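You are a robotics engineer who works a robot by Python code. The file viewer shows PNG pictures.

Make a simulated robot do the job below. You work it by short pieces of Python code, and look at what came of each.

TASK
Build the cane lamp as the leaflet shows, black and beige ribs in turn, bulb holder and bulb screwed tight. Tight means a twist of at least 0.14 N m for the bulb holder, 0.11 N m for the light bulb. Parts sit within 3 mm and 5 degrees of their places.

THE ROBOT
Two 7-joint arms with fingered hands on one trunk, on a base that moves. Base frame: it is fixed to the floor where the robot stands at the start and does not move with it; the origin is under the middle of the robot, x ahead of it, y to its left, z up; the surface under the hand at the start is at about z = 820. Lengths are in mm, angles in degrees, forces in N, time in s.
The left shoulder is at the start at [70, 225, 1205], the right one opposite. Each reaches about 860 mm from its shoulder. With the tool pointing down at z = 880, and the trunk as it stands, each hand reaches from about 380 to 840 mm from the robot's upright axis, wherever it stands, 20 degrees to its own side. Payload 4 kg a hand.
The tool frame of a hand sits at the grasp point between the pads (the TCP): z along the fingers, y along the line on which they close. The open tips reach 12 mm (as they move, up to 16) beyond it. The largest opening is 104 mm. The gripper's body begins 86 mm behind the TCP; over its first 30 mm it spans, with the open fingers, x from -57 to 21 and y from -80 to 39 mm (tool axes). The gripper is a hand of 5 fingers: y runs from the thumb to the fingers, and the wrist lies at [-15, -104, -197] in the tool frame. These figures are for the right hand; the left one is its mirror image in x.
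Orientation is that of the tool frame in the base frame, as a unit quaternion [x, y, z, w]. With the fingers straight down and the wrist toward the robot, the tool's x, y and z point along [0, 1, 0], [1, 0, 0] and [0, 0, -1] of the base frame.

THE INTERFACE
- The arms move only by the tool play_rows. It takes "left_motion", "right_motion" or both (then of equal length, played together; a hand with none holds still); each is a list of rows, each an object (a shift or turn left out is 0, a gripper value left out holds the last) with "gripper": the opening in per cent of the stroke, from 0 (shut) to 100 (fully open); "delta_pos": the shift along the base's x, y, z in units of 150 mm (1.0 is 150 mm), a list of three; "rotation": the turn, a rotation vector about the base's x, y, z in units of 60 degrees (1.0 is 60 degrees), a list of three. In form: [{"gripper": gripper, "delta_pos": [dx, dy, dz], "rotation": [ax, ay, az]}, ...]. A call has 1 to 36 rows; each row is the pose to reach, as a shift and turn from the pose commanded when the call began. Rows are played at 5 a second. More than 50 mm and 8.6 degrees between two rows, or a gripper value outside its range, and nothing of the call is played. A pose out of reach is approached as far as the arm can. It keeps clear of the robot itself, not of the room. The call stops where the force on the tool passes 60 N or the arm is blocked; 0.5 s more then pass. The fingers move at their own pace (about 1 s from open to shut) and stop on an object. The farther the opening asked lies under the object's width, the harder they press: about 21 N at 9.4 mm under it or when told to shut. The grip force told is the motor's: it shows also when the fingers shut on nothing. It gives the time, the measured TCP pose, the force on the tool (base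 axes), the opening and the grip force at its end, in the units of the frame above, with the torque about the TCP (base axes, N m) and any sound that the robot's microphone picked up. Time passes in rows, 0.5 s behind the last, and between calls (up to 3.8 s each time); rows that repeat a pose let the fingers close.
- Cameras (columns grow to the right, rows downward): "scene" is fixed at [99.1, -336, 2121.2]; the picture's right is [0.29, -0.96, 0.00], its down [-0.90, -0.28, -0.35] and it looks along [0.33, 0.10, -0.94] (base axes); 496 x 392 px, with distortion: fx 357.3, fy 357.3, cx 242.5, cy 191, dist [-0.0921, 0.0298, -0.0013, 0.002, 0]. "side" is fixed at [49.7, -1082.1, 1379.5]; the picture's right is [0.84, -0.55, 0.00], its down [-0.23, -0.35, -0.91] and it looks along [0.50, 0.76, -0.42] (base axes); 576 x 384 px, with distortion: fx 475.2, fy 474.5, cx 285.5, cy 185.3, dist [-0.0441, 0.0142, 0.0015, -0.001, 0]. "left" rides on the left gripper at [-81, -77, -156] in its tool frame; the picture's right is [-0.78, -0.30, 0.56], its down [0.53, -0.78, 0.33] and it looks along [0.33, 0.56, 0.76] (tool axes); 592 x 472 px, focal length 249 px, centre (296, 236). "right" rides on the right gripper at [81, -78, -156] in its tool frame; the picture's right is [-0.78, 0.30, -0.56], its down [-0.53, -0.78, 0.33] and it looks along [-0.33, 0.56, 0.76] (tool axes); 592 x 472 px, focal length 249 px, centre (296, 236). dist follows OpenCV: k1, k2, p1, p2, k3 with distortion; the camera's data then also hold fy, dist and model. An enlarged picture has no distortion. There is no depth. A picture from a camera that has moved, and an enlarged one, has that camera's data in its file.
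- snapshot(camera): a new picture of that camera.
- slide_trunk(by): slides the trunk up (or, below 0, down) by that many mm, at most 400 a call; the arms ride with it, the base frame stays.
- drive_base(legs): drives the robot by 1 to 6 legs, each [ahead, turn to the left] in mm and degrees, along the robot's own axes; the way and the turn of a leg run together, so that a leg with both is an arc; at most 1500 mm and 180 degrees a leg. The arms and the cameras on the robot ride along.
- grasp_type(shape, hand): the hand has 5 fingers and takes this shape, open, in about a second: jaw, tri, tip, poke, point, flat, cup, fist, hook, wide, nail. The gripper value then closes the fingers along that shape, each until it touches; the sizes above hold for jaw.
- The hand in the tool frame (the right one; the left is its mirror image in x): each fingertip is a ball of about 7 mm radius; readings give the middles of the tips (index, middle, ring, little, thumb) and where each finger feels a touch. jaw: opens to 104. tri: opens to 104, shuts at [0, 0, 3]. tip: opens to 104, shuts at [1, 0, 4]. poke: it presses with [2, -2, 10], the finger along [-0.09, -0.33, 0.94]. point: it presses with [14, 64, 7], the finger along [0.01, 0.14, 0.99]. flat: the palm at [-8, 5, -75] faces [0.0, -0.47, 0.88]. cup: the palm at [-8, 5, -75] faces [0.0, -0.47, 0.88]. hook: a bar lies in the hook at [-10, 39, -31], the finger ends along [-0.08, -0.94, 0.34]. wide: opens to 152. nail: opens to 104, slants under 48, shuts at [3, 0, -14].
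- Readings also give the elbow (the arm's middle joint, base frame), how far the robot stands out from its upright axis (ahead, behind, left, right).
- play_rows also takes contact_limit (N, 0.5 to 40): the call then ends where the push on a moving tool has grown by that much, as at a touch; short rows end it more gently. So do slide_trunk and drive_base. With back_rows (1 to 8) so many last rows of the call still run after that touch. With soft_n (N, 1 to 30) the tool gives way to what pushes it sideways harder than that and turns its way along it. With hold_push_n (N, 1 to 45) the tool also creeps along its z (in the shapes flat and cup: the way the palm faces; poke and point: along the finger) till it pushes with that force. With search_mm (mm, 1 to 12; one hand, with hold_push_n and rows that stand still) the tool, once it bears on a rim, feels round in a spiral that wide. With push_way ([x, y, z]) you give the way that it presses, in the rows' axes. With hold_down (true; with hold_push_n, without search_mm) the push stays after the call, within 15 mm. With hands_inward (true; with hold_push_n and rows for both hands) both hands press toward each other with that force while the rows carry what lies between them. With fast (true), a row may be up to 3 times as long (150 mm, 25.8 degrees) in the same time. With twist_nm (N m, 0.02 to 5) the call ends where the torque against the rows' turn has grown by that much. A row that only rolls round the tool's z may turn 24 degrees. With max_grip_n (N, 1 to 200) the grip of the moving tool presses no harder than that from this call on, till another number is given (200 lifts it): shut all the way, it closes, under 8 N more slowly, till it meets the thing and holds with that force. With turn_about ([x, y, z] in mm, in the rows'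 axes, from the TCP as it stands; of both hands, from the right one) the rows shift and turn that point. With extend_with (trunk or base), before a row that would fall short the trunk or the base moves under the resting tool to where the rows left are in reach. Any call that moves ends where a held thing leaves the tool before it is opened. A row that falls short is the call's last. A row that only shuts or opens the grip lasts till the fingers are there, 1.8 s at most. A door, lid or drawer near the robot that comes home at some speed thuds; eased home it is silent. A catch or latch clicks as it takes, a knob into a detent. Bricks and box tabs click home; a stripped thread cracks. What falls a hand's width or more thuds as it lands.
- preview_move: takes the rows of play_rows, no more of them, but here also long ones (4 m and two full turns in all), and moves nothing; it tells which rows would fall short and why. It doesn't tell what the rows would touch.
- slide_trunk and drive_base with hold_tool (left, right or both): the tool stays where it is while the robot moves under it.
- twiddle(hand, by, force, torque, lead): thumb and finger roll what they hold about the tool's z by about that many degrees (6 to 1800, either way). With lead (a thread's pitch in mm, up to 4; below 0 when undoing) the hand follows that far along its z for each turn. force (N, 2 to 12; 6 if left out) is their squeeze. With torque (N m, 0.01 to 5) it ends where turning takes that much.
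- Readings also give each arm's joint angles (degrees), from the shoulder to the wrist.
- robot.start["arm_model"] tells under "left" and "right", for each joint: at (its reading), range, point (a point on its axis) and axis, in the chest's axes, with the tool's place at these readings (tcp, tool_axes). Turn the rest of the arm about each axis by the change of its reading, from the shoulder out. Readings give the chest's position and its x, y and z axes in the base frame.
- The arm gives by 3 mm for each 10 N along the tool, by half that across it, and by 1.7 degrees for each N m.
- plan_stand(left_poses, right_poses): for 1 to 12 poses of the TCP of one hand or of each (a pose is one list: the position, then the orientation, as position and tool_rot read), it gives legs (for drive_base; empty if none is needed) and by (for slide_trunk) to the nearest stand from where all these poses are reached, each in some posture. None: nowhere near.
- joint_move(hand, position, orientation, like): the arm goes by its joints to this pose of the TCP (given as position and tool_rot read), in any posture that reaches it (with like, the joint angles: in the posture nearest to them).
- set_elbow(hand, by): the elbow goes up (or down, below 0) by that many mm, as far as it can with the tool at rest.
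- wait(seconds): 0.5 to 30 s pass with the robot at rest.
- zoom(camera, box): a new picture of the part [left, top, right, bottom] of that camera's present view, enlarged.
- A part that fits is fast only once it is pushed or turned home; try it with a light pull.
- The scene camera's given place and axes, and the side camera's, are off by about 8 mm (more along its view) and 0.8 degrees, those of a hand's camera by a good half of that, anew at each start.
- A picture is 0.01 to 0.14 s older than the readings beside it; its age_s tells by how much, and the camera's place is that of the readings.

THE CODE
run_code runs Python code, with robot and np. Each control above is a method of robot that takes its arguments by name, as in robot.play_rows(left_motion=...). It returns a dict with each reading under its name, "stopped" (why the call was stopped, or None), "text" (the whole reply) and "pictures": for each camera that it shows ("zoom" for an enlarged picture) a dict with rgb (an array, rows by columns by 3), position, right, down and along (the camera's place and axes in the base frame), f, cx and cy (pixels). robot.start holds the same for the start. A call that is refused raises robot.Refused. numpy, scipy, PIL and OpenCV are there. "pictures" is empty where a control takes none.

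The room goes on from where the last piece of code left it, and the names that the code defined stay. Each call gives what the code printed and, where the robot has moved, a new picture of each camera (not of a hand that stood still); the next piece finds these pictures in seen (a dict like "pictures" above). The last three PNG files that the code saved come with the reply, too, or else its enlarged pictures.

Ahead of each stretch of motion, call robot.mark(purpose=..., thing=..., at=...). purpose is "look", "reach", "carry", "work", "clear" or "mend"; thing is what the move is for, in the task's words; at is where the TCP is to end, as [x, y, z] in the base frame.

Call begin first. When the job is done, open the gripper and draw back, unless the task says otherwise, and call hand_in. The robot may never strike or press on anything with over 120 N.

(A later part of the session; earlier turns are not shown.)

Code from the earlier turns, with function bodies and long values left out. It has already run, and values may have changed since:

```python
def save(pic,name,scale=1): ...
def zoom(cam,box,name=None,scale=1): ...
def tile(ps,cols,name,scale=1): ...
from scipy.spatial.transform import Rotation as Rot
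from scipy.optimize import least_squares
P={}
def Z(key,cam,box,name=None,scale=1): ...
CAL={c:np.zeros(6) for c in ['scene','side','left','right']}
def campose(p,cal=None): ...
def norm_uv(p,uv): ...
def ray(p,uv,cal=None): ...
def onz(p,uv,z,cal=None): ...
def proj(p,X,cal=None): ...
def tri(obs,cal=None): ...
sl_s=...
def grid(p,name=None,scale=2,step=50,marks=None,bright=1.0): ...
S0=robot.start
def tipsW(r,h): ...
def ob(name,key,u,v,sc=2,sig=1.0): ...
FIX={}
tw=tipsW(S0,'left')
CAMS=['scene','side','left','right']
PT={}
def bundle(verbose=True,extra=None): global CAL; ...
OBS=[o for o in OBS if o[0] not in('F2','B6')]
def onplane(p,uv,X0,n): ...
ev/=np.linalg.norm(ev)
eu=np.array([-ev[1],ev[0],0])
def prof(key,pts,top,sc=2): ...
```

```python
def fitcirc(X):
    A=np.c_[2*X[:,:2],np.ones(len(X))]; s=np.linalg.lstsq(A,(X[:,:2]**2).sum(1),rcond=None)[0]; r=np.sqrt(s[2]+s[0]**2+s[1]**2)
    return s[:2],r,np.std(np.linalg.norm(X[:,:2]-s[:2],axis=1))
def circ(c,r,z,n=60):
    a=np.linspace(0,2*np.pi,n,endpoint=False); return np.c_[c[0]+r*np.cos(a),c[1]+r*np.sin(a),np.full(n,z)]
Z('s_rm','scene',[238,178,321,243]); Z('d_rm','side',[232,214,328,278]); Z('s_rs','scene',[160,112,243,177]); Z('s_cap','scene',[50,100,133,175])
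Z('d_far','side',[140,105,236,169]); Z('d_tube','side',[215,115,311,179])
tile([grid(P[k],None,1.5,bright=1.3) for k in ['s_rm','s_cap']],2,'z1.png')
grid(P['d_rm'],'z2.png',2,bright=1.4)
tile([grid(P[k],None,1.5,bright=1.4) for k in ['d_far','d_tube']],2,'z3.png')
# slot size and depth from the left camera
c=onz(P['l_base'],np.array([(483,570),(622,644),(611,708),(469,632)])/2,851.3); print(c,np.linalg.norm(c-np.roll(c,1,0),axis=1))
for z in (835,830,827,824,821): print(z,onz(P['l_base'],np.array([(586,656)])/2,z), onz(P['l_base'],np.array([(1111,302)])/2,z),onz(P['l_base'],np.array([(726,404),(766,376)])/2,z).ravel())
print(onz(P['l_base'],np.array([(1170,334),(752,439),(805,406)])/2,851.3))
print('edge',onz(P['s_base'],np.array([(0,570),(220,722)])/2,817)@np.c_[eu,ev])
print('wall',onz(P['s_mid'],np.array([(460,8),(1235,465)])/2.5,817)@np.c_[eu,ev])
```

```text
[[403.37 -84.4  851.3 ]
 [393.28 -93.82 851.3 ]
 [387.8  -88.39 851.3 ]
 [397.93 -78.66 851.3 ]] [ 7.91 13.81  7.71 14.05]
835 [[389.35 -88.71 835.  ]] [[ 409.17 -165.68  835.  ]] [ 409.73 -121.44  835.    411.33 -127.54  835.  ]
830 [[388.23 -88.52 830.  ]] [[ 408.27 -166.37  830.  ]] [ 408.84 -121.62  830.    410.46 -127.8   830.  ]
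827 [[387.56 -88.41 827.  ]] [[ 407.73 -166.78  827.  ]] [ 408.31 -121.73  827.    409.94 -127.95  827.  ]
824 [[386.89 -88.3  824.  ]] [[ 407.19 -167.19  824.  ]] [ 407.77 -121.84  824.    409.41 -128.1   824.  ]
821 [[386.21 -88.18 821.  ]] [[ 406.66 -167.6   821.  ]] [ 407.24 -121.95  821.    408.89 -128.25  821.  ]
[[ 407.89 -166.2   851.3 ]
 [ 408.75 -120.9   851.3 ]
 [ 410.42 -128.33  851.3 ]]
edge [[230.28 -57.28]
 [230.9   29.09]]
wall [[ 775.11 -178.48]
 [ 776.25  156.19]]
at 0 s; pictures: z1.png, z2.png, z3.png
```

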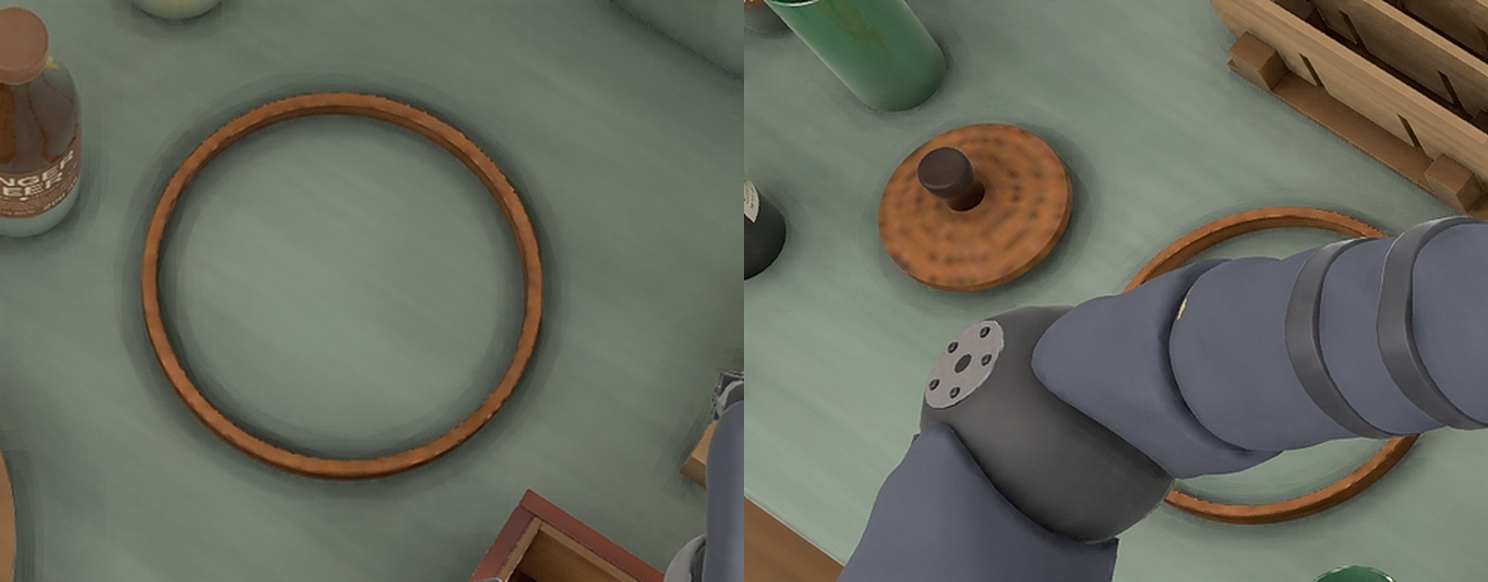

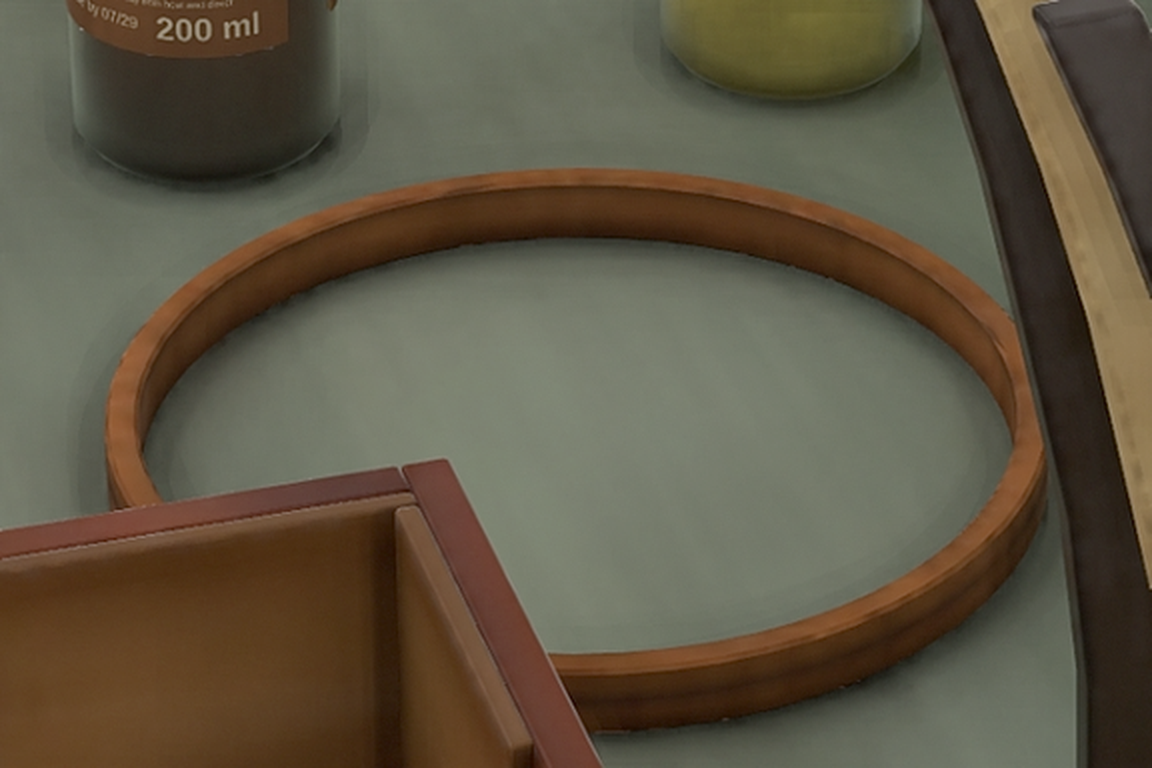

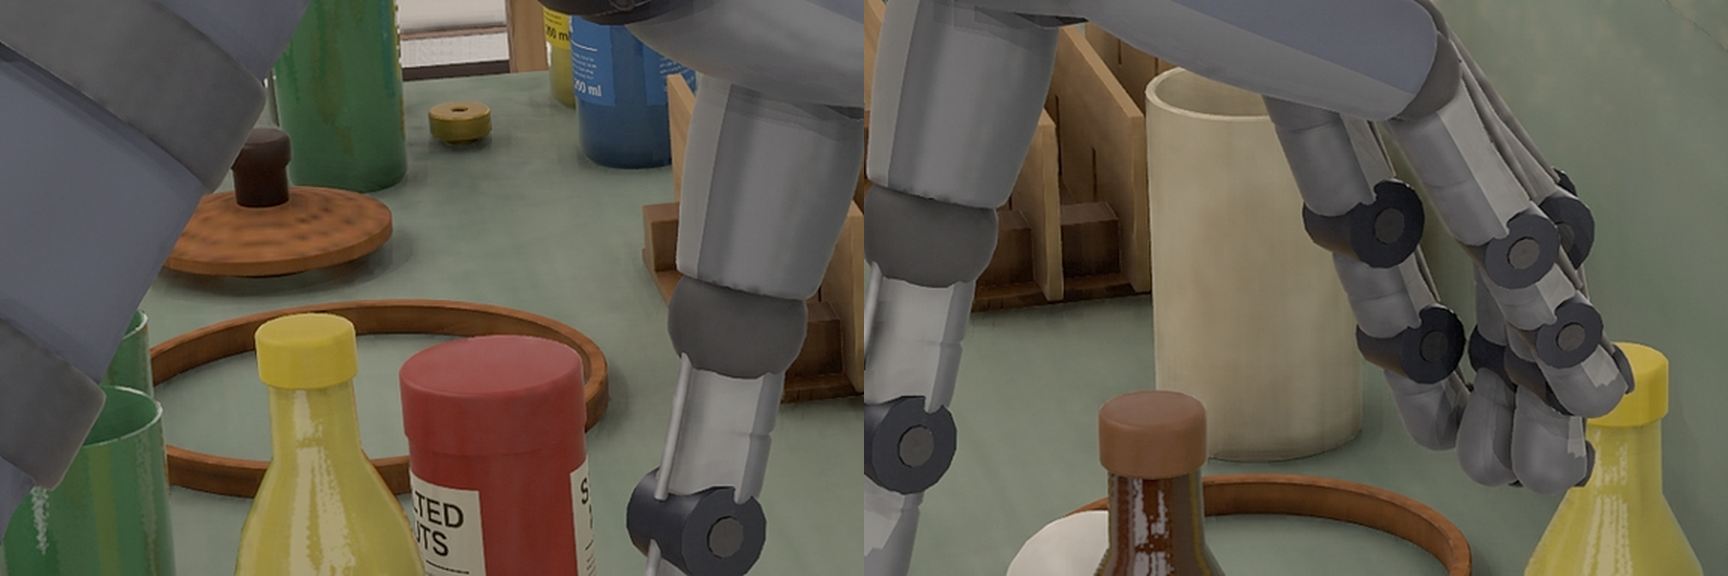

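```python
def fc(key,pts,z,sc): return fitcirc(onz(P[key],np.array(pts,float)/sc,z))
print('mid ring outer scene',fc('s_rm',[(340,93),(142,280),(541,290),(200,152),(482,152),(200,420),(482,420)],827,1.5))
print('mid ring inner scene',fc('s_rm',[(340,106),(156,280),(527,290),(345,461)],827,1.5))
print('mid ring inner side',fc('d_rm',[(590,186),(136,430),(1016,420),(600,655),(800,625),(300,237),(850,232)],827,2))
print('mid ring inner bottom side',fc('d_rm',[(590,237),(300,290),(850,282),(180,385),(970,365)],817,2))
print('small outer',fc('l_a',[(232,422),(88,580),(365,560),(220,714),(140,462),(330,466),(125,672),(320,676)],827,2))
print('small inner',fc('l_a',[(232,437),(102,580),(349,560),(220,699)],827,2))
print('large outer',fc('l_b',[(305,680),(524,650),(400,838),(340,545),(505,545),(478,790),(335,790)],827,2))
print('large scene outer',fc('s_left',[(510,255),(400,298),(600,280),(480,535),(600,492)],827,2.5))
print('tube top',fc('s_left',[(872,165),(940,104),(1001,160),(895,118),(985,122),(890,205)],950,2.5))
print('boss',fc('s_base',[(388,368),(492,266),(597,366),(492,470)],856,2))
print('base',fc('s_base',[(161,385),(500,53),(826,385),(495,706)],851.3,2))
print('holder',fc('l_a',[(408,477),(455,436),(503,475),(455,515)],863,2),fc('l_a',[(420,477),(455,447),(490,475),(455,504)],863,2))
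print('cap',fc('s_cap',[(879-744,215),(990-744,124),(1070-744,195),(960-744,288)],836,1.5))
C0=np.mean([PT['slot%d'%i] for i in range(12)],0); print('C0',C0,[round(float(np.degrees(np.arctan2(*(PT['slot%d'%i]-C0)[1::-1]))),1) for i in range(12)],np.mean([np.linalg.norm(PT['slot%d'%i]-C0) for i in range(12)]))
# heights on the side pictures
def vplane(key,pts,X0,sc):
    t,_=campose(P[key])[1],0; n=X0-t; n[2]=0; n/=np.linalg.norm(n); X=onplane(P[key],np.array(pts,float)/sc,X0,n); s=np.array([n[1],-n[0],0]); return np.c_[(X-X0)@s,X[:,2]]
print('nipple',vplane('d_base',[(622,231),(601,231),(644,231),(596,250),(650,250),(624,279),(455,300),(803,268)],PT['nip'],2))
print('bulb',vplane('d_mid',[(346,370),(435,284)],PT['bulb'],2))
print('holder',vplane('d_mid',[(583,372),(692,370),(586,487),(692,486)],PT['hold'],2))
print('knob',vplane('d_far',[(262,135),(290,150),(236,185),(287,185),(262,200),(392,213),(392,228)],PT['knob'],1.5))
t,d=ray(P['s_mid'],np.array([(298,543),(466,543),(382,459),(382,627)])/2.5); print('bulb r',np.linalg.norm(np.cross(PT['bulb']-t,d),axis=1))
```

```text
mid ring outer scene (array([ 520.71, -341.19]), np.float64(85.28466807776233), np.float64(1.1151809221809))
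mid ring inner scene (array([ 521.22, -341.13]), np.float64(79.4066212459139), np.float64(0.05517750531351426))
mid ring inner side (array([ 523.25, -337.28]), np.float64(80.12311857610504), np.float64(0.4422989596236981))
mid ring inner bottom side (array([ 523.08, -338.84]), np.float64(79.18446751137952), np.float64(0.5935964420234123))
small outer (array([674.42,  18.46]), np.float64(73.26515531322742), np.float64(0.6770849689919638))
small inner (array([674.2 ,  18.39]), np.float64(65.54919761938015), np.float64(0.279015292319426))
large outer (array([582.27, 385.75]), np.float64(95.36369259612339), np.float64(1.4551515745876642))
large scene outer (array([580.64, 384.85]), np.float64(95.21027822513229), np.float64(0.7329254230448904))
tube top (array([745.6, 140.5]), np.float64(37.3717459017876), np.float64(0.6021259129961481))
boss (array([ 337.85, -143.48]), np.float64(32.512898823285944), np.float64(0.11190471151279051))
base (array([ 337.84, -143.54]), np.float64(104.05328233716656), np.float64(0.10434853769478634))
holder (array([640.31, -98.39]), np.float64(17.596794709626295), np.float64(0.6399520458609895)) (array([640.21, -98.36]), np.float64(12.843093817439136), np.float64(0.6025953365142436))
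cap (array([616.37, 577.49]), np.float64(52.08353784203357), np.float64(0.12993562519103172))
C0 [ 337.77 -142.95  851.28] [14.4, -15.6, -45.6, -75.5, -105.6, -135.6, -165.5, 164.4, 134.4, 104.6, 74.4, 44.4] 80.82658854812776
nipple [[ -0.03 869.77]
 [ -3.86 870.35]
 [  3.98 869.16]
 [ -5.19 866.46]
 [  4.67 864.95]
 [ -0.73 859.5 ]
 [-31.89 859.8 ]
 [ 32.56 856.76]]
bulb [[-28.46 885.74]
 [  2.12 915.32]]
holder [[-18.88 862.48]
 [ 18.9  862.49]
 [-18.83 818.11]
 [ 18.43 817.7 ]]
knob [[  3.01 871.58]
 [ 13.67 864.31]
 [ -9.66 850.99]
 [ 10.97 849.36]
 [  0.19 843.69]
 [ 52.75 833.79]
 [ 52.16 827.23]]
bulb r [28.19 28.08 28.11 28.25]
at 0 s; pictures: none, as the robot has not moved
```

```python
AM=S0['arm_model']
def rodr(a,t):
    K=np.array([[0,-a[2],a[1]],[a[2],0,-a[0]],[-a[1],a[0],0]]); return np.eye(3)+np.sin(t)*K+(1-np.cos(t))*K@K
ARM={}
for h in('left','right'):
    m=AM[h]; ax=np.array(m['axis'],float); ax/=np.linalg.norm(ax,axis=1)[:,None]
    ARM[h]=dict(at=np.array(m['at']),rng=np.array(m['range']),pt=np.array(m['point'],float),ax=ax,tcp=np.array(m['tcp'],float),R=np.array(m['tool_axes'],float).T)
def fk(h,q,full=False):
    m=ARM[h]; R=np.eye(3); t=np.zeros(3); pts=[];axs=[]
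    for i in range(7):
        pts.append(R@m['pt'][i]+t); axs.append(R@m['ax'][i])
        Ri=rodr(m['ax'][i],np.radians(q[i]-m['at'][i])); t=R@(m['pt'][i]-Ri@m['pt'][i])+t; R=R@Ri
    p=R@m['tcp']+t; Rt=R@m['R']
    return (p,Rt,np.array(pts),np.array(axs)) if full else (p,Rt)
def Rz(d): return Rot.from_euler('z',d,degrees=True).as_matrix()
RD=np.array([[0,1,0],[1,0,0],[0,0,-1.]]).T
def Rdown(yaw): return Rz(yaw)@RD
def ik(h,p,R,q0,chest=(0,0,1205),head=0,it=60,marg=4):
    m=ARM[h]; Rc=Rz(head); p=Rc.T@(np.asarray(p,float)-np.asarray(chest,float)); R=Rc.T@R
    q=np.array(q0,float); lo=m['rng'][:,0]+marg; hi=m['rng'][:,1]-marg; mid=(lo+hi)/2; half=(hi-lo)/2
    for k in range(it):
        pp,RR,pts,axs=fk(h,q,True); e=np.r_[(p-pp)/200,Rot.from_matrix(R@RR.T).as_rotvec()]
        J=np.r_[np.cross(axs,pp-pts).T/200,axs.T]
        n=np.linalg.norm(e)
        if n<1e-3 and k>8: break
        if n>.4: e=e*.4/n
        W=np.ones(7)
        for _ in range(2):
            Jw=J*W; Ji=(Jw.T@np.linalg.inv(Jw@Jw.T+1e-3*np.eye(6)))*W[:,None]
            z=-((q-mid)/half)**5*.15*(k<it-10); dq=Ji@e+(np.eye(7)-Ji@J)@z*W
            qn=q+np.degrees(dq); W=np.where((qn<lo)|(qn>hi),0.05,W)
        q=np.clip(qn,lo,hi)
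    pp,RR=fk(h,q); err=np.linalg.norm(p-pp)+200*np.linalg.norm(Rot.from_matrix(R@RR.T).as_rotvec())
    return q,err
def yawrange(h,pf,chest,head=0,y0=0,q0=None):
    out={}
    q,e=ik(h,pf(y0),Rdown(y0),ARM[h]['at'] if q0 is None else q0,chest,head,150); qs=q.copy()
    if e>3: return None
    lim=[]
    for s in(-1,1):
        q=qs.copy(); y=y0
        while abs(y-y0)<330:
            q2,e=ik(h,pf(y+10*s),Rdown(y+10*s),q,chest,head)
            if e>3: break
            q=q2;y+=10*s; out[y]=q
        lim.append(y)
    return lim,out
for back in(0,100,200):
  for tz in(1205,1325,1440):
    ch=(-back,0,tz)
    def pf(y): a=np.radians(y-90); return np.array([C0[0]+60*np.cos(a),C0[1]+60*np.sin(a),1030])
    r1=yawrange('right',pf,ch,y0=40); r2=yawrange('right',lambda y:PT['B1']*[1,1,0]+[0,0,1020]+20*eu,ch,y0=40); r3=yawrange('right',lambda y:PT['F6']*[1,1,0]+[0,0,1020]+20*eu,ch,y0=40)
    r4=yawrange('left',lambda y:np.array([C0[0],C0[1],900]),ch,y0=-40)
    print(back,tz,[r and r[0] for r in(r1,r2,r3,r4)])
```

```text
0 1205 [None, [-160, 80], None, [-200, 20]]
0 1325 [[40, 280], [-160, 70], None, [-190, 30]]
0 1440 [[-90, 300], [-140, 50], None, [-160, 40]]
100 1205 [[0, 260], None, None, [-170, 40]]
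100 1325 [[-60, 260], None, None, [-160, 40]]
100 1440 [[-80, 260], None, None, [-130, 30]]
200 1205 [[-40, 70], None, None, [-130, 40]]
200 1325 [[-90, 230], None, None, [-110, 30]]
200 1440 [[-80, 220], None, None, [-80, 0]]
at 0 s; pictures: none, as the robot has not moved
```

```python
robot.mark(purpose='reach',thing='bulb holder',at=[639,-98,848])
r=robot.grasp_type(shape='tip',hand='left'); print(r['text']); LAST=r
Z('l_t','left',[0,100,450,472]); save(P['l_t'],'z1.png',1.5)
Z('s_t','scene',[140,100,223,175]); save(P['s_t'],'z2.png',1.5)
Z('d_t','side',[180,20,290,110]); grid(P['d_t'],'z3.png',1.5,bright=1.5)
```

```text
time: 0.9
left_position: [562.4, -25.7, 1125.3]
left_tool_rot: [0.707, 0.707, 0.0, 0.0]
left_wrist_force: [-0.4, 0.1, 0.3]
left_moment: [0.0, -0.04, -0.01]
left_grip_width: 102.9
left_grasp_force: 0.1
left_shape: tip
left_fingertips: [[-1.0, 58.9, 3.5], [8.8, -2.6, -43.6], [24.9, -7.5, -49.9], [37.0, -7.9, -56.3], [0.6, -59.2, 3.1]]
left_joint angles: [83.6, 8.7, -61.0, 93.3, 45.9, -107.4, 66.1]
left_elbow: [398.3, 260.1, 1175.9]
right_position: [373.5, -484.0, 1100.2]
right_tool_rot: [0.707, 0.707, 0.0, -0.001]
right_wrist_force: [0.6, -0.6, 0.6]
right_moment: [0.03, -0.05, 0.01]
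right_grip_width: 103.4
right_grasp_force: 0.0
right_shape: jaw
right_fingertips: [[5.9, 57.6, 2.8], [-11.8, 59.4, 4.1], [-28.0, 59.2, 0.3], [-42.7, 56.8, -19.6], [0.2, -59.0, 2.0]]
right_joint angles: [-8.4, 62.8, 51.8, 121.0, 75.2, -102.0, 8.8]
right_elbow: [62.1, -526.5, 1069.0]
trunk travel left (down, up): [-700.0, 240.0]
robot x, y, heading: [2.6, 0.1, 0.2]
stands out: [629.0, 270.0, 325.0, 593.0]
chest position: [0.4, 0.6, 1205.1]
chest axes: [[1.0, 0.0, -0.0001], [0.0, 1.0, 0.0002], [0.0001, -0.0002, 1.0]]
at 1 s; pictures: scene, side, z1.png, z2.png, z3.png
```

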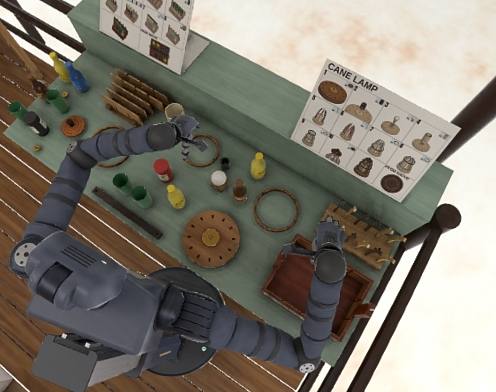

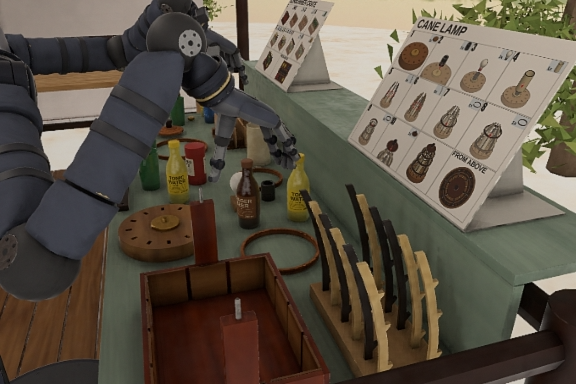

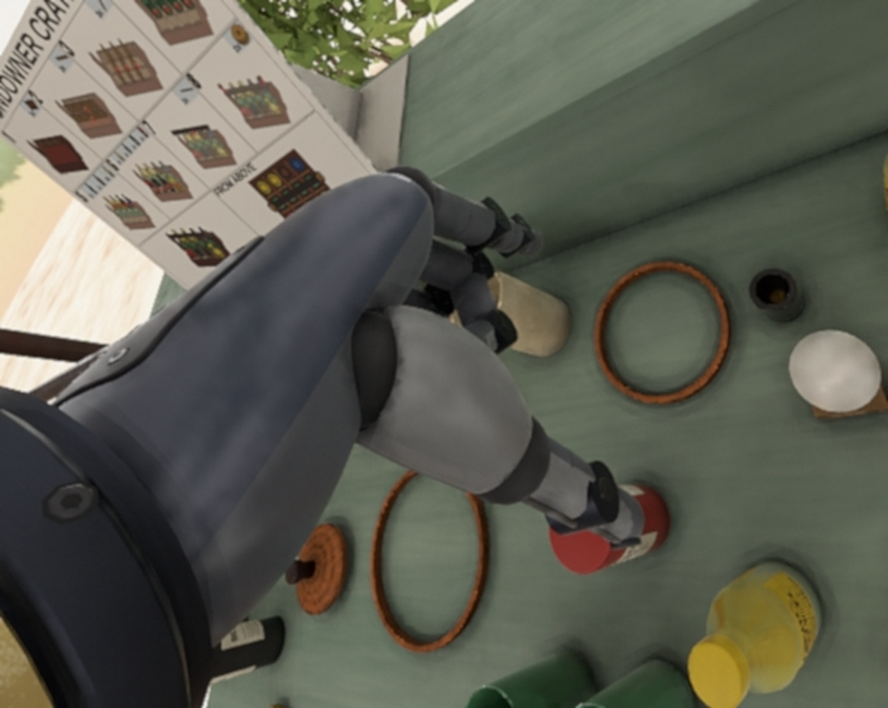

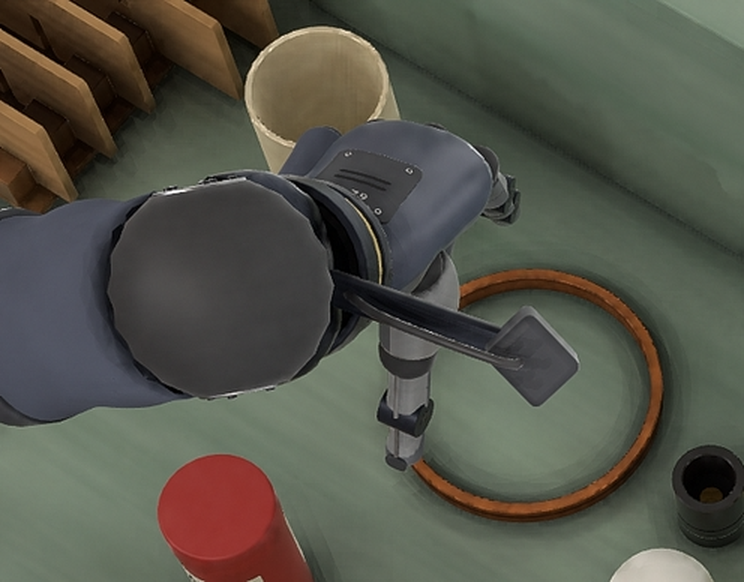

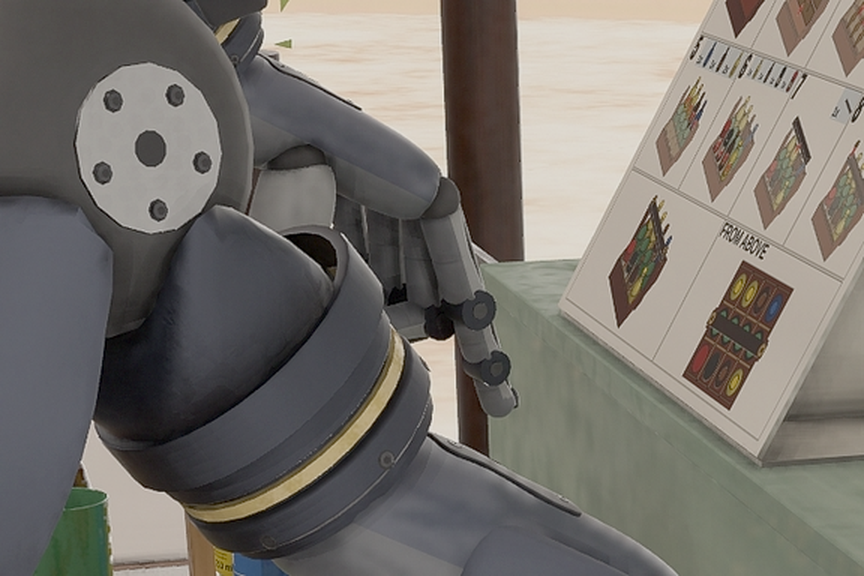

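```python
def pose(h,r=None):
    r=r or LAST; return np.array(r[h+'_position'],float),Rot.from_quat(r[h+'_tool_rot']).as_matrix()
def totool(h,X,r=None):
    p,R=pose(h,r); return (np.asarray(X)-p)@R
for nm,a,b in [('mid PIP',(483,265),(440,320)),('idx PIP',(497,218),(480,310)),('idx DIP',(522,232),(493,367)),('idx tip',(530,245),(496,400))]:
    X,e=tri([(P['l_t'],np.array(a)/1.5),(P['d_t'],np.array(b)/1.5)]); print(nm,totool('left',X),e)
p,R=pose('left')
print('mid DIP',totool('left',onplane(P['l_t'],np.array([(497,332)])/1.5,p+R[:,0]*6,R[:,0])))
from scipy.interpolate import CubicSpline, PchipInterpolator
def path(p0,R0,way,step=40,astep=7,ease=True,nmin=2):
    """way: list of (pos,R,grip or None). smooth path through the points -> list of (p,R,g)"""
    ps=[p0]+[np.asarray(w[0],float) for w in way]; Rs=[R0]+[w[1] for w in way]
    rv=[Rot.from_matrix(Rs[i+1]@Rs[i].T).as_rotvec() for i in range(len(way))]
    L=[max(np.linalg.norm(ps[i+1]-ps[i])/step,np.degrees(np.linalg.norm(rv[i]))/astep,1e-3) for i in range(len(way))]
    S=np.r_[0,np.cumsum(L)]; cs=PchipInterpolator(S,np.array(ps))
    n=max(nmin,int(np.ceil(S[-1]+(1.6 if ease else 0))))
    while True:
        v=np.ones(n)
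        if ease and n>=4: v[0]=.55; v[-1]=.3; v[-2]=.7
        s=np.cumsum(v)/v.sum()*S[-1]; out=[]
        for x in s:
            i=min(np.searchsorted(S,x-1e-9)-1,len(way)-1); i=max(i,0); f=(x-S[i])/L[i]
            out.append((cs(x),Rot.from_rotvec(rv[i]*f).as_matrix()@Rs[i],way[i][2] if len(way[i])>2 else None))
        pp=np.array([p0]+[o[0] for o in out]); RR=[R0]+[o[1] for o in out]
        if np.linalg.norm(np.diff(pp,axis=0),axis=1).max()<49 and max(np.degrees(Rot.from_matrix(RR[i+1]@RR[i].T).magnitude()) for i in range(n))<8.45: return out
        n+=1
def torows(p0,R0,pl):
    rows=[];prev=np.zeros(3)
    for p,R,g in pl:
        v=Rot.from_matrix(R@R0.T).as_rotvec(); a=np.linalg.norm(v)
        if a>1e-9:
            alt=v*(1-2*np.pi/a)
            if np.linalg.norm(alt-prev)<np.linalg.norm(v-prev): v=alt
        prev=v
        d={'delta_pos':((p-p0)/150).tolist(),'rotation':(np.degrees(v)/60).tolist()}
        if g is not None: d['gripper']=float(g)
        rows.append(d)
    return rows
def yawof(R): return np.degrees(np.arctan2(R[1,1],R[0,1]))
def show(r,h):
    p,R=pose(h,r)
    print(h,'t',r['time'],'p',p,'yaw %.1f'%yawof(R),'z',R[:,2],'F',r[h+'_wrist_force'],'M',r[h+'_moment'],'w',r[h+'_grip_width'],'gf',r[h+'_grasp_force'],'stop:',r['stopped'])
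    known=('time','left_','right_','trunk travel','robot x','stands out','chest')
    for l in r['text'].split('\n'):
        if not l.startswith(known) or (l.startswith(h) and ('touch' in l or 'mean' in l or 'feel' in l)): print('   |',l)
def go(h,way,step=40,astep=7,ease=True,hold=0,preview=False,nmin=2,quiet=False,**kw):
    global LAST
    p0,R0=pose(h); pl=path(p0,R0,way,step,astep,ease,nmin); pl+= [pl[-1]]*hold; rows=torows(p0,R0,pl)
    if preview:
        r=robot.preview_move(**{h+'_motion':rows}); print(len(rows),r['text']); return r
    r=robot.play_rows(**{h+'_motion':rows},**kw); LAST=r
    if not quiet: show(r,h)
    return r
def pct(mm): return float(np.clip(mm/104*100,0,100))
HOLD=np.array([639.5,-98.3,862.5])
go('left',[(HOLD+[-20,20,150],Rdown(-55),pct(64)),(HOLD+[0,0,55],Rdown(-70),pct(64)),(HOLD+[0,0,-12],Rdown(-70),pct(64))],preview=True)
q,e=ik('left',HOLD+[0,0,-12],Rdown(-70),ARM['left']['at']); print(q,e,fk('left',q,True)[2][3]+[0,0,1205])
q,e=ik('left',C0+[0,0,40],Rdown(-70),q); print(q,e,fk('left',q,True)[2][3]+[0,0,1205])
```

```text
mid PIP [  5.13  35.3  -28.05] [1.19 1.19]
idx PIP [ -9.86  45.44 -33.19] [1.06 1.06]
idx DIP [-5.76 52.81 -9.76] [0.65 0.65]
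idx tip [ 0.14 56.72  4.87] [0.71 0.71]
mid DIP [[  6.     4.38 -28.78]]
14 every row is in reach
left fingertips at the last pose, as now bent (base frame): [[658.0, -153.0, 847.0], [647.0, -93.0, 893.0], [660.0, -83.0, 900.0], [671.0, -78.0, 906.0], [619.0, -43.0, 848.0]]
[ 67.56  -1.58 -72.68  42.4   82.78 -53.16 -36.01] 0.021924818441637385 [ 376.53  197.   1084.9 ]
[ 61.64  10.47 -87.33 114.55  43.5  -67.3   33.85] 0.008503313313794131 [ 359.06  265.51 1050.05]
at 1 s; pictures: scene, side
```

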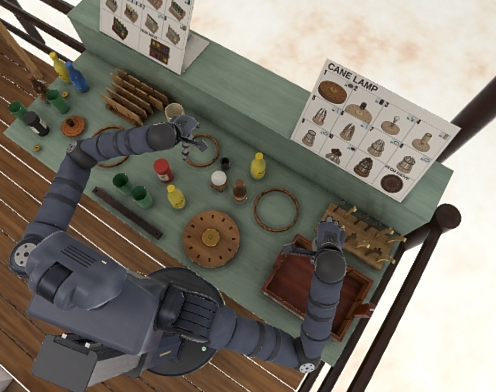

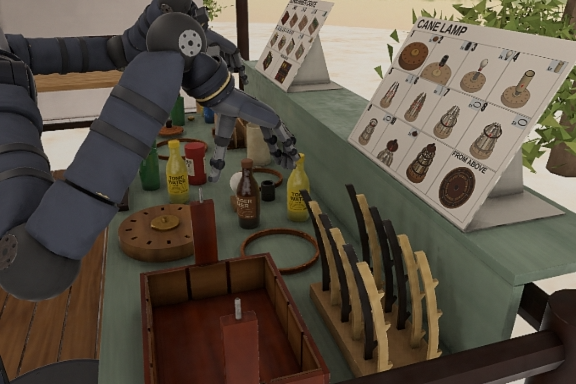

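```python
robot.mark(purpose='reach',thing='bulb holder',at=[639.5,-98.3,851])
r=go('left',[(HOLD+[-15,15,160],Rdown(-55),pct(64)),(HOLD+[0,0,42],Rdown(-70),pct(64))])
print(r['left_fingertips'],r['left_joint angles'],r['left_elbow'],r['chest position'])
def zat(key,cam,X,half,name=None,scale=2,marks=None,bright=1.0):
    """enlarged picture round the world point X"""
    if cam in('scene','side'): p=P['0'+cam]
    else:
        pp,R=pose(cam); p0,R0=pose(cam,S0); q=P['0'+cam]; D=R@R0.T
        p=dict(q); p['position']=pp+D@(q['position']-p0)
        for k in('right','down','along'): p[k]=D@q[k]
    H,W=p['rgb'].shape[:2]; u,v=proj(p,np.asarray(X,float)); hv=half*H/W
    u=np.clip(u,half,W-half); v=np.clip(v,hv,H-hv)
    z=Z(key,cam,[round(u-half),round(v-hv),round(u+half),round(v+hv)])
    mk=None if marks is None else [proj(z,m) if not isinstance(m,tuple) else (proj(z,m[0]),m[1]) for m in marks]
    return grid(z,name,scale,marks=mk,bright=bright)
zat('l_h1','left',HOLD,75,'z1.png',marks=[circ(HOLD,18.8,862.5),circ(HOLD,13.5,862.5),(tipsW(r,'left'),(0,255,0))],bright=1.4);
```

```text
left t 4.0 p [638.7 -97.4 903.6] yaw -69.7 z [-0. -0. -1.] F [0.5, 0.1, 0.1] M [-0.01, 0.0, -0.02] w 62.1 gf 0.0 stop: None
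   | left joints allow a turn about the tool's z of: [20.0, -100.0]
[[0.3, 39.4, 4.4], [9.1, -4.0, -46.6], [25.0, -7.0, -55.4], [37.6, -8.7, -60.5], [0.4, -39.6, 2.8]] [69.3, 0.4, -66.7, 49.2, 77.3, -59.8, -30.4] [384.0, 208.0, 1093.4] [0.6, 0.5, 1205.5]
at 4 s; pictures: scene, left, side, z1.png
```

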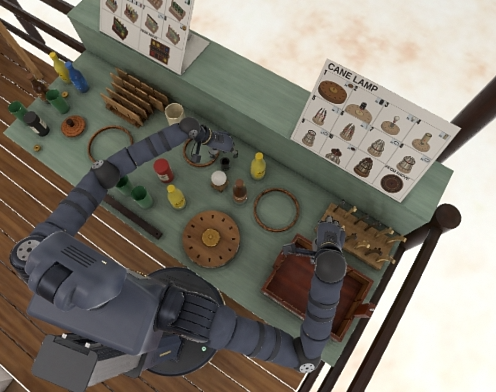

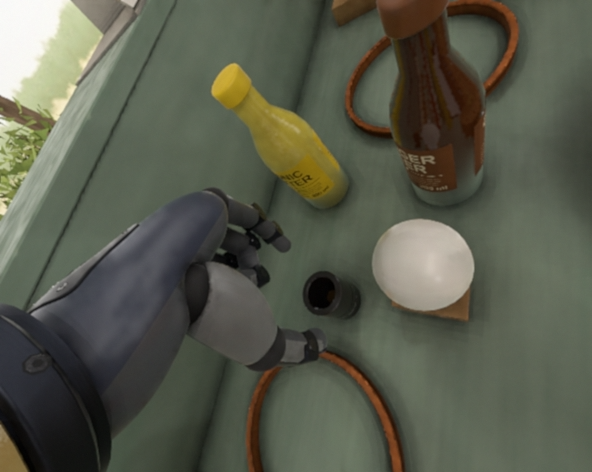

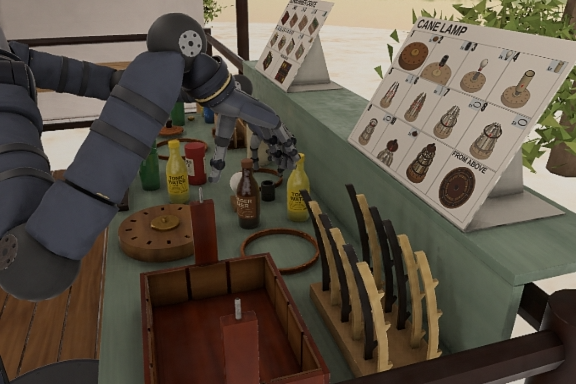

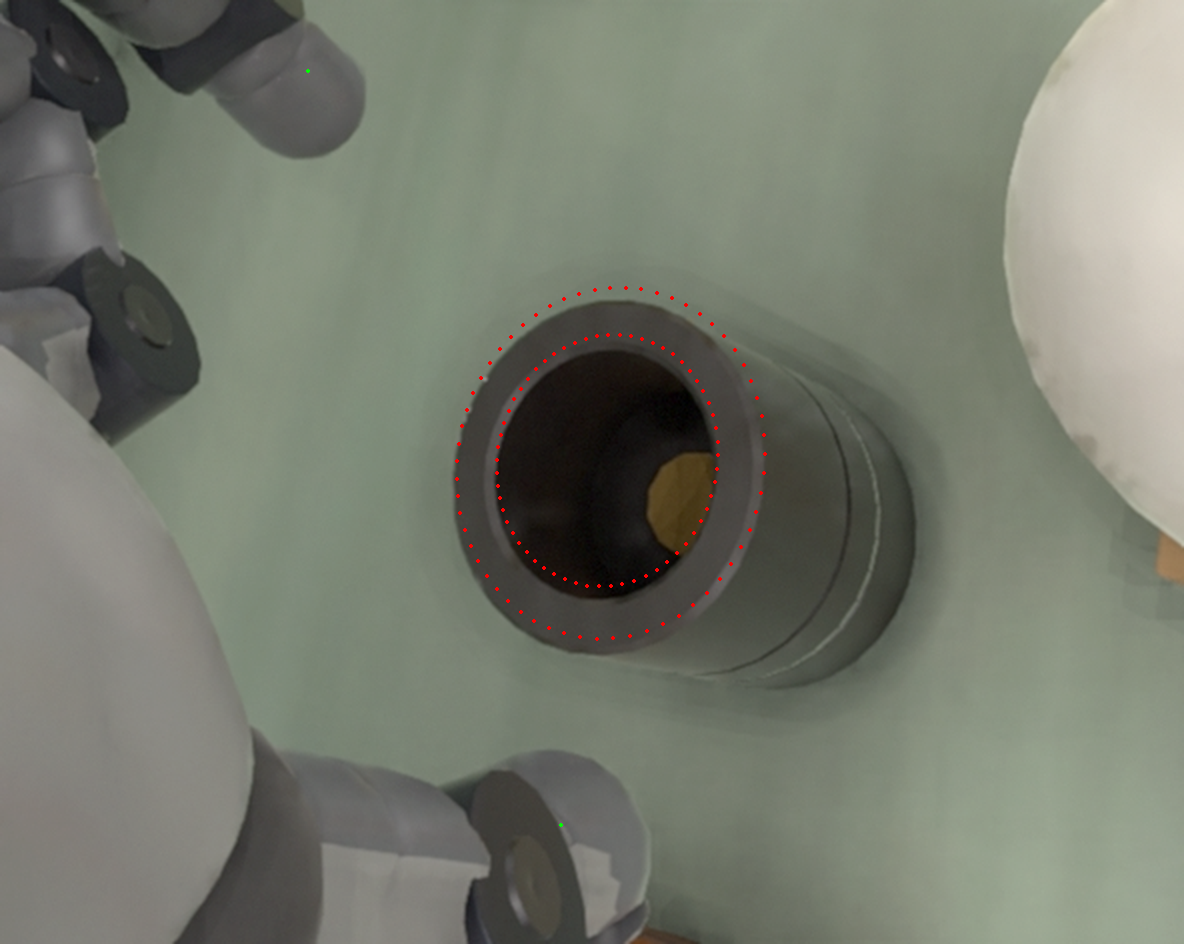

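```python
a=zat('l_h1b','left',PT['capY'],60,None,1,marks=[PT['capY']]); b=zat('l_h1c','left',PT['bulb']+[0,0,-20],90,None,1,marks=[PT['bulb'],PT['blk1'],PT['blk2']])
c=zat('l_h1d','left',PT['rackBL'],60,None,1,marks=[PT['rackBL'],PT['rackFL']],bright=1.4); d=zat('d_h1','side',tipsW(LAST,'left')[4],48,None,1,marks=[tipsW(LAST,'left')],bright=1.4)
tile([a,b,c,d],2,'z1.png')
zat('s_h1','scene',HOLD,42,'z2.png',2,marks=[tipsW(LAST,'left')],bright=1.4);
```

```text
at 4 s; pictures: z1.png, z2.png
```

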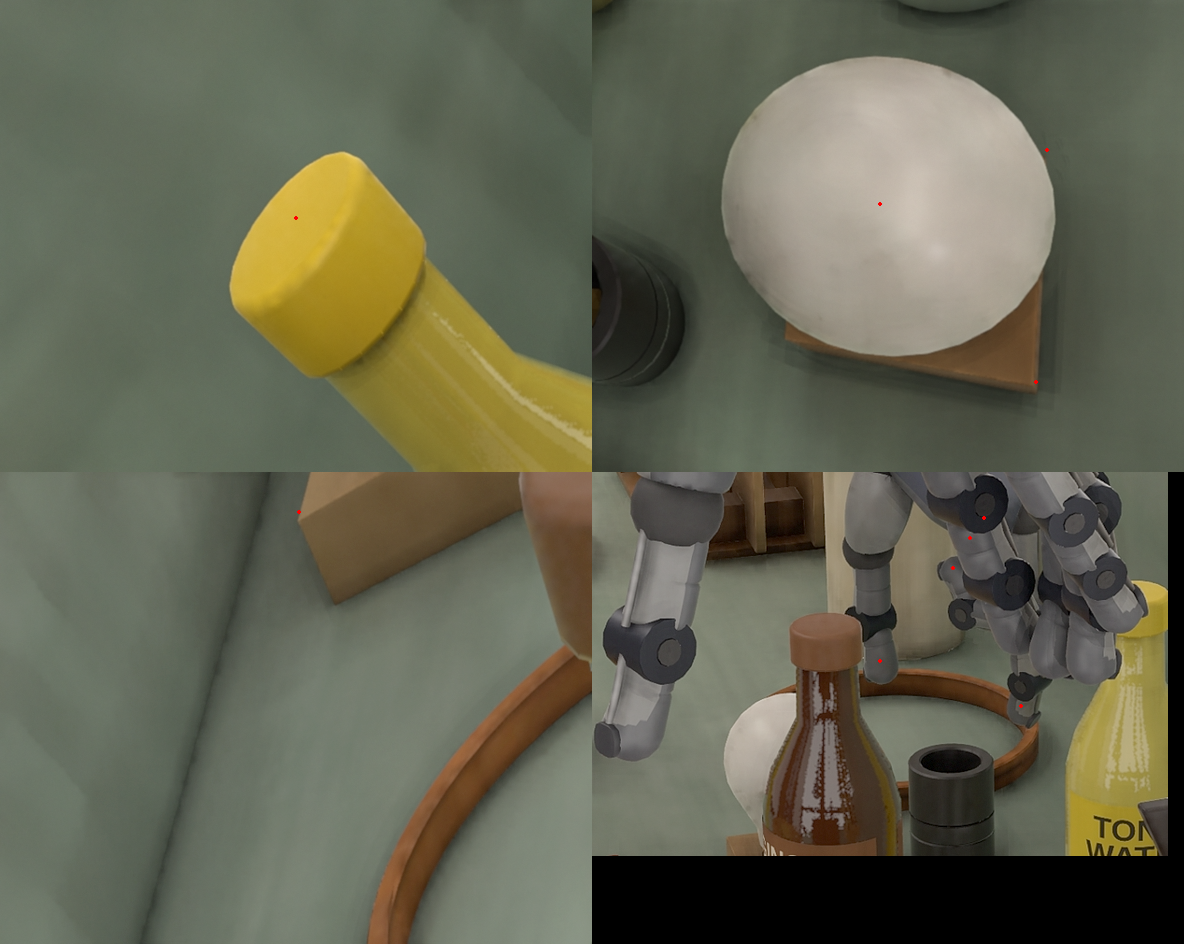

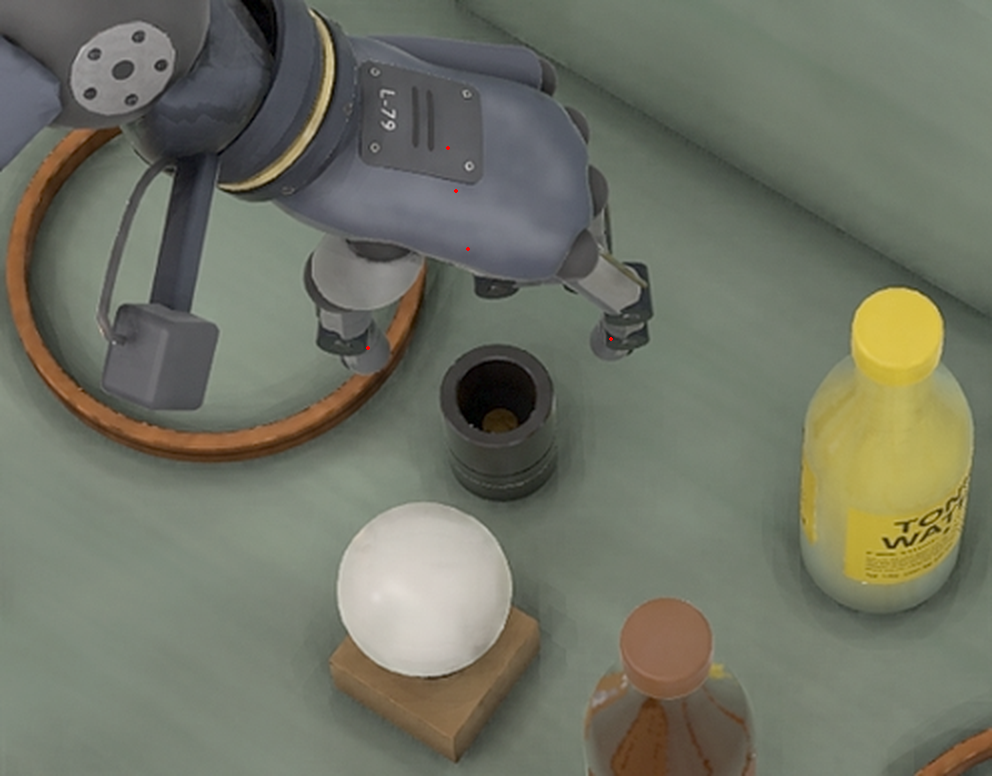

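```python
ob('hold','l_h1',607,475,2,1.5); ob('capY','l_h1b',291,222,1,3); ob('blk2','l_h1c',1036-592,391,1,1.5); ob('rackBL','l_h1d',298,520-472,1,1.5); ob('bulb','l_h1c',882-592,206,1,3)
tw=tipsW(LAST,'left'); FIX['iL1']=(tw[0],.7); FIX['tL1']=(tw[4],.7)
ob('iL1','l_h1',303,97,2,2); ob('tL1','l_h1',562,838,2,4); ob('tL1','d_h1',880-592,666-472,1,1); ob('iL1','d_h1',1022-592,710-472,1,2); ob('tL1','s_h1',366,352,2,1); ob('iL1','s_h1',609,343,2,1); ob('hold','s_h1',498,395,2,.7)
s=bundle()
for n in ['hold','bulb','nip','slot0','slot6','tube','B1','F6']: print(n,PT[n])
C0=np.mean([PT['slot%d'%i] for i in range(12)],0); print(C0)
```

```text
scene [ 0.03 -0.19 -0.16] [ 4.65  3.14 -7.86]
side [ 0.47 -0.01  0.09] [-0.6   0.48 -1.78]
left [0.15 0.3  0.14] [ 0.32 -0.58  6.49]
right [ 0.44 -0.3   0.29] [-0.78  1.51 -0.87]
rms 0.45890727248329305
  big blk1 l_a [ 0.28 -2.1 ]
  big red l_b [ 0.12 -3.48]
hold [638.73 -97.93 863.92]
bulb [ 556.81 -101.6   886.17]
nip [ 338.45 -142.59  870.95]
slot0 [ 416.58 -122.62  852.47]
slot6 [ 260.18 -162.97  852.46]
tube [745.44 140.68 949.  ]
B1 [ 531.8  -537.61 1053.78]
F6 [ 392.   -727.05 1055.17]
[ 338.32 -142.68  852.47]
at 4 s; pictures: none, as the robot has not moved
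```

```python
HOLD=PT['hold'].copy()
r=go('left',[(HOLD+[0,0,-10],Rdown(-70),pct(58))],step=20)
def grip(h,g,n=2,**kw):
    global LAST
    r=robot.play_rows(**{h+'_motion':[{'gripper':float(g)}]*n},**kw); LAST=r; show(r,h); return r
r=grip('left',0,2,max_grip_n=12); print(r['left_fingertips'])
zat('l_h2','left',HOLD,75,'z1.png',marks=[circ(HOLD,18.8,HOLD[2]),circ(HOLD,13.5,HOLD[2]),(tipsW(r,'left'),(0,255,0))],bright=1.4);
```

```text
left t 5.3 p [639.  -98.9 853.3] yaw -70.2 z [ 0.  0. -1.] F [0.3, 0.8, -0.2] M [-0.03, 0.01, 0.01] w 56.4 gf 0.1 stop: None
   | left joints allow a turn about the tool's z of: [10.0, -100.0]
left t 7.4 p [639.3 -99.1 853.4] yaw -70.1 z [ 0. -0. -1.] F [-1.1, -0.2, 0.3] M [-0.04, 0.01, 0.0] w 30.8 gf 11.7 stop: None
   | left_mean force: [0.05, 0.05, 0.16]
   | left_touch: [[-0.3, 16.3, 4.2], -, -, -, [0.8, -18.6, 2.7]]
   | left joints allow a turn about the tool's z of: [10.0, -100.0]
[[0.3, 22.0, 3.7], [8.9, -4.2, -54.3], [24.6, -6.8, -61.8], [35.9, -8.4, -66.8], [0.1, -24.2, 3.2]]
at 7 s; pictures: scene, left, side, z1.png
```

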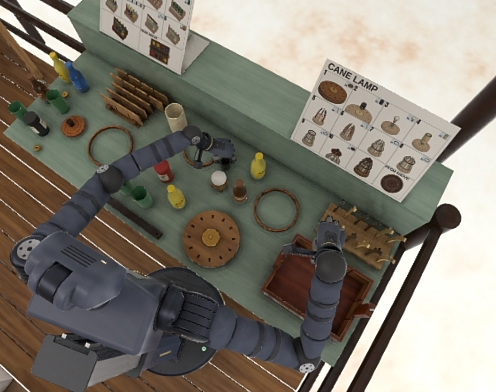

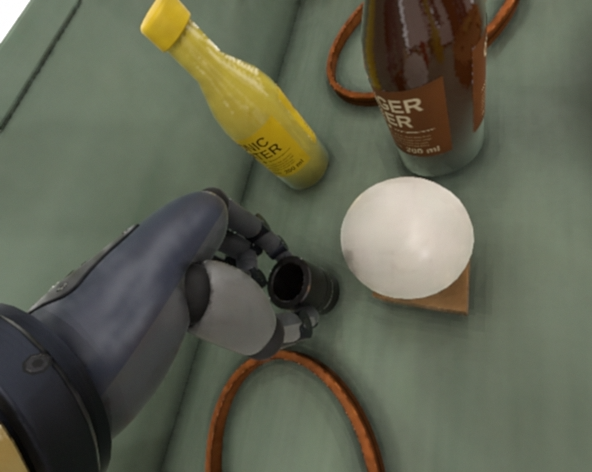

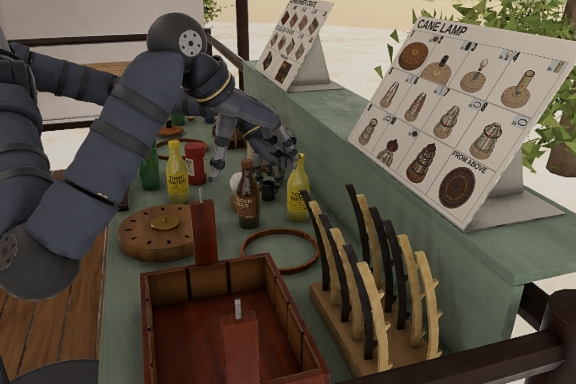

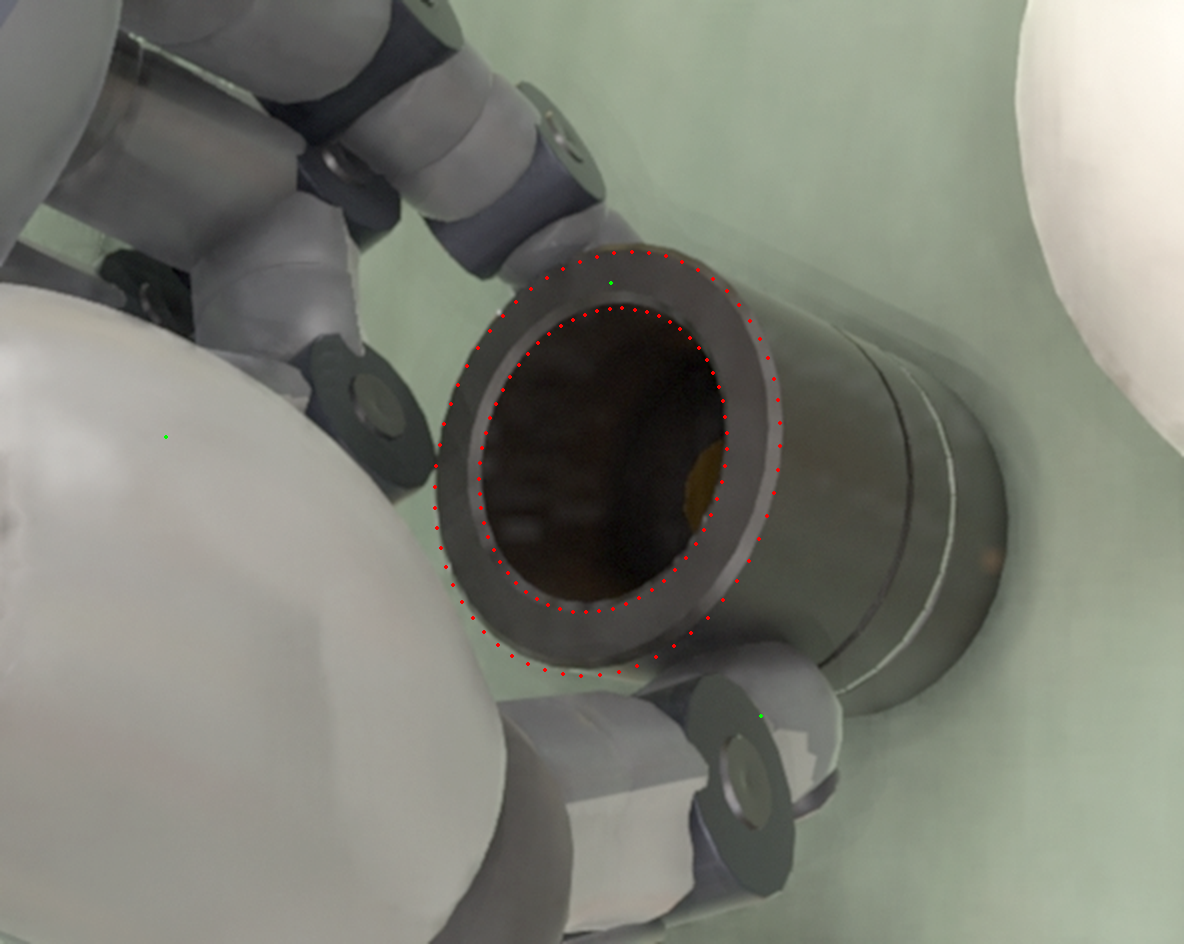

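```python
robot.mark(purpose='carry',thing='bulb holder',at=[338.5,-143.2,900])
NIP=np.array([338.4,-142.6,871.])
T=NIP+[0.3,-0.6,35.5+14]
r=go('left',[(HOLD+[0,0,70],Rdown(-70)),(np.array([590,-85,1000.]),Rdown(-70)),(np.array([420,-120,1000.]),Rdown(-70)),(T+[0,0,25],Rdown(-70)),(T,Rdown(-70))])
print(r['left_fingertips'],r['left_joint angles'],r['left_elbow'],r['chest position'])
p,R=pose('left'); hc=p+[-.3,.6,0]
mk=[circ(hc,18.8,p[2]+10.5,40),circ(hc,18.8,p[2]-35.5,40),(circ(NIP,4,871,12),(0,255,0)),(np.array([PT['slot%d'%i] for i in range(12)]),(0,255,0))]
zat('l_h3','left',NIP+[0,0,20],110,'z1.png',marks=mk,bright=1.4); zat('d_h3','side',NIP+[0,0,20],48,'z2.png',marks=mk,bright=1.4); zat('s_h3','scene',NIP+[0,0,20],42,'z3.png',marks=mk,bright=1.4);
```

```text
left t 10.7 p [ 338.2 -144.   922.4] yaw -70.1 z [-0.    0.01 -1.  ] F [-0.1, 0.2, -0.7] M [0.0, -0.04, 0.02] w 30.6 gf 12.2 stop: None
   | left_touch: [[0.6, 17.2, 4.3], -, -, -, [2.0, -18.6, 1.9]]
   | left joints allow a turn about the tool's z of: [140.0, -100.0]
[[0.3, 22.0, 3.7], [9.1, -2.8, -59.2], [25.0, -4.2, -65.1], [37.1, -5.1, -70.7], [2.1, -23.6, 2.9]] [65.6, 9.7, -85.4, 115.9, 48.1, -69.7, 35.0] [370.6, 262.8, 1072.0] [1.2, -1.1, 1204.8]
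at 11 s; pictures: scene, left, side, z1.png, z2.png, z3.png
```

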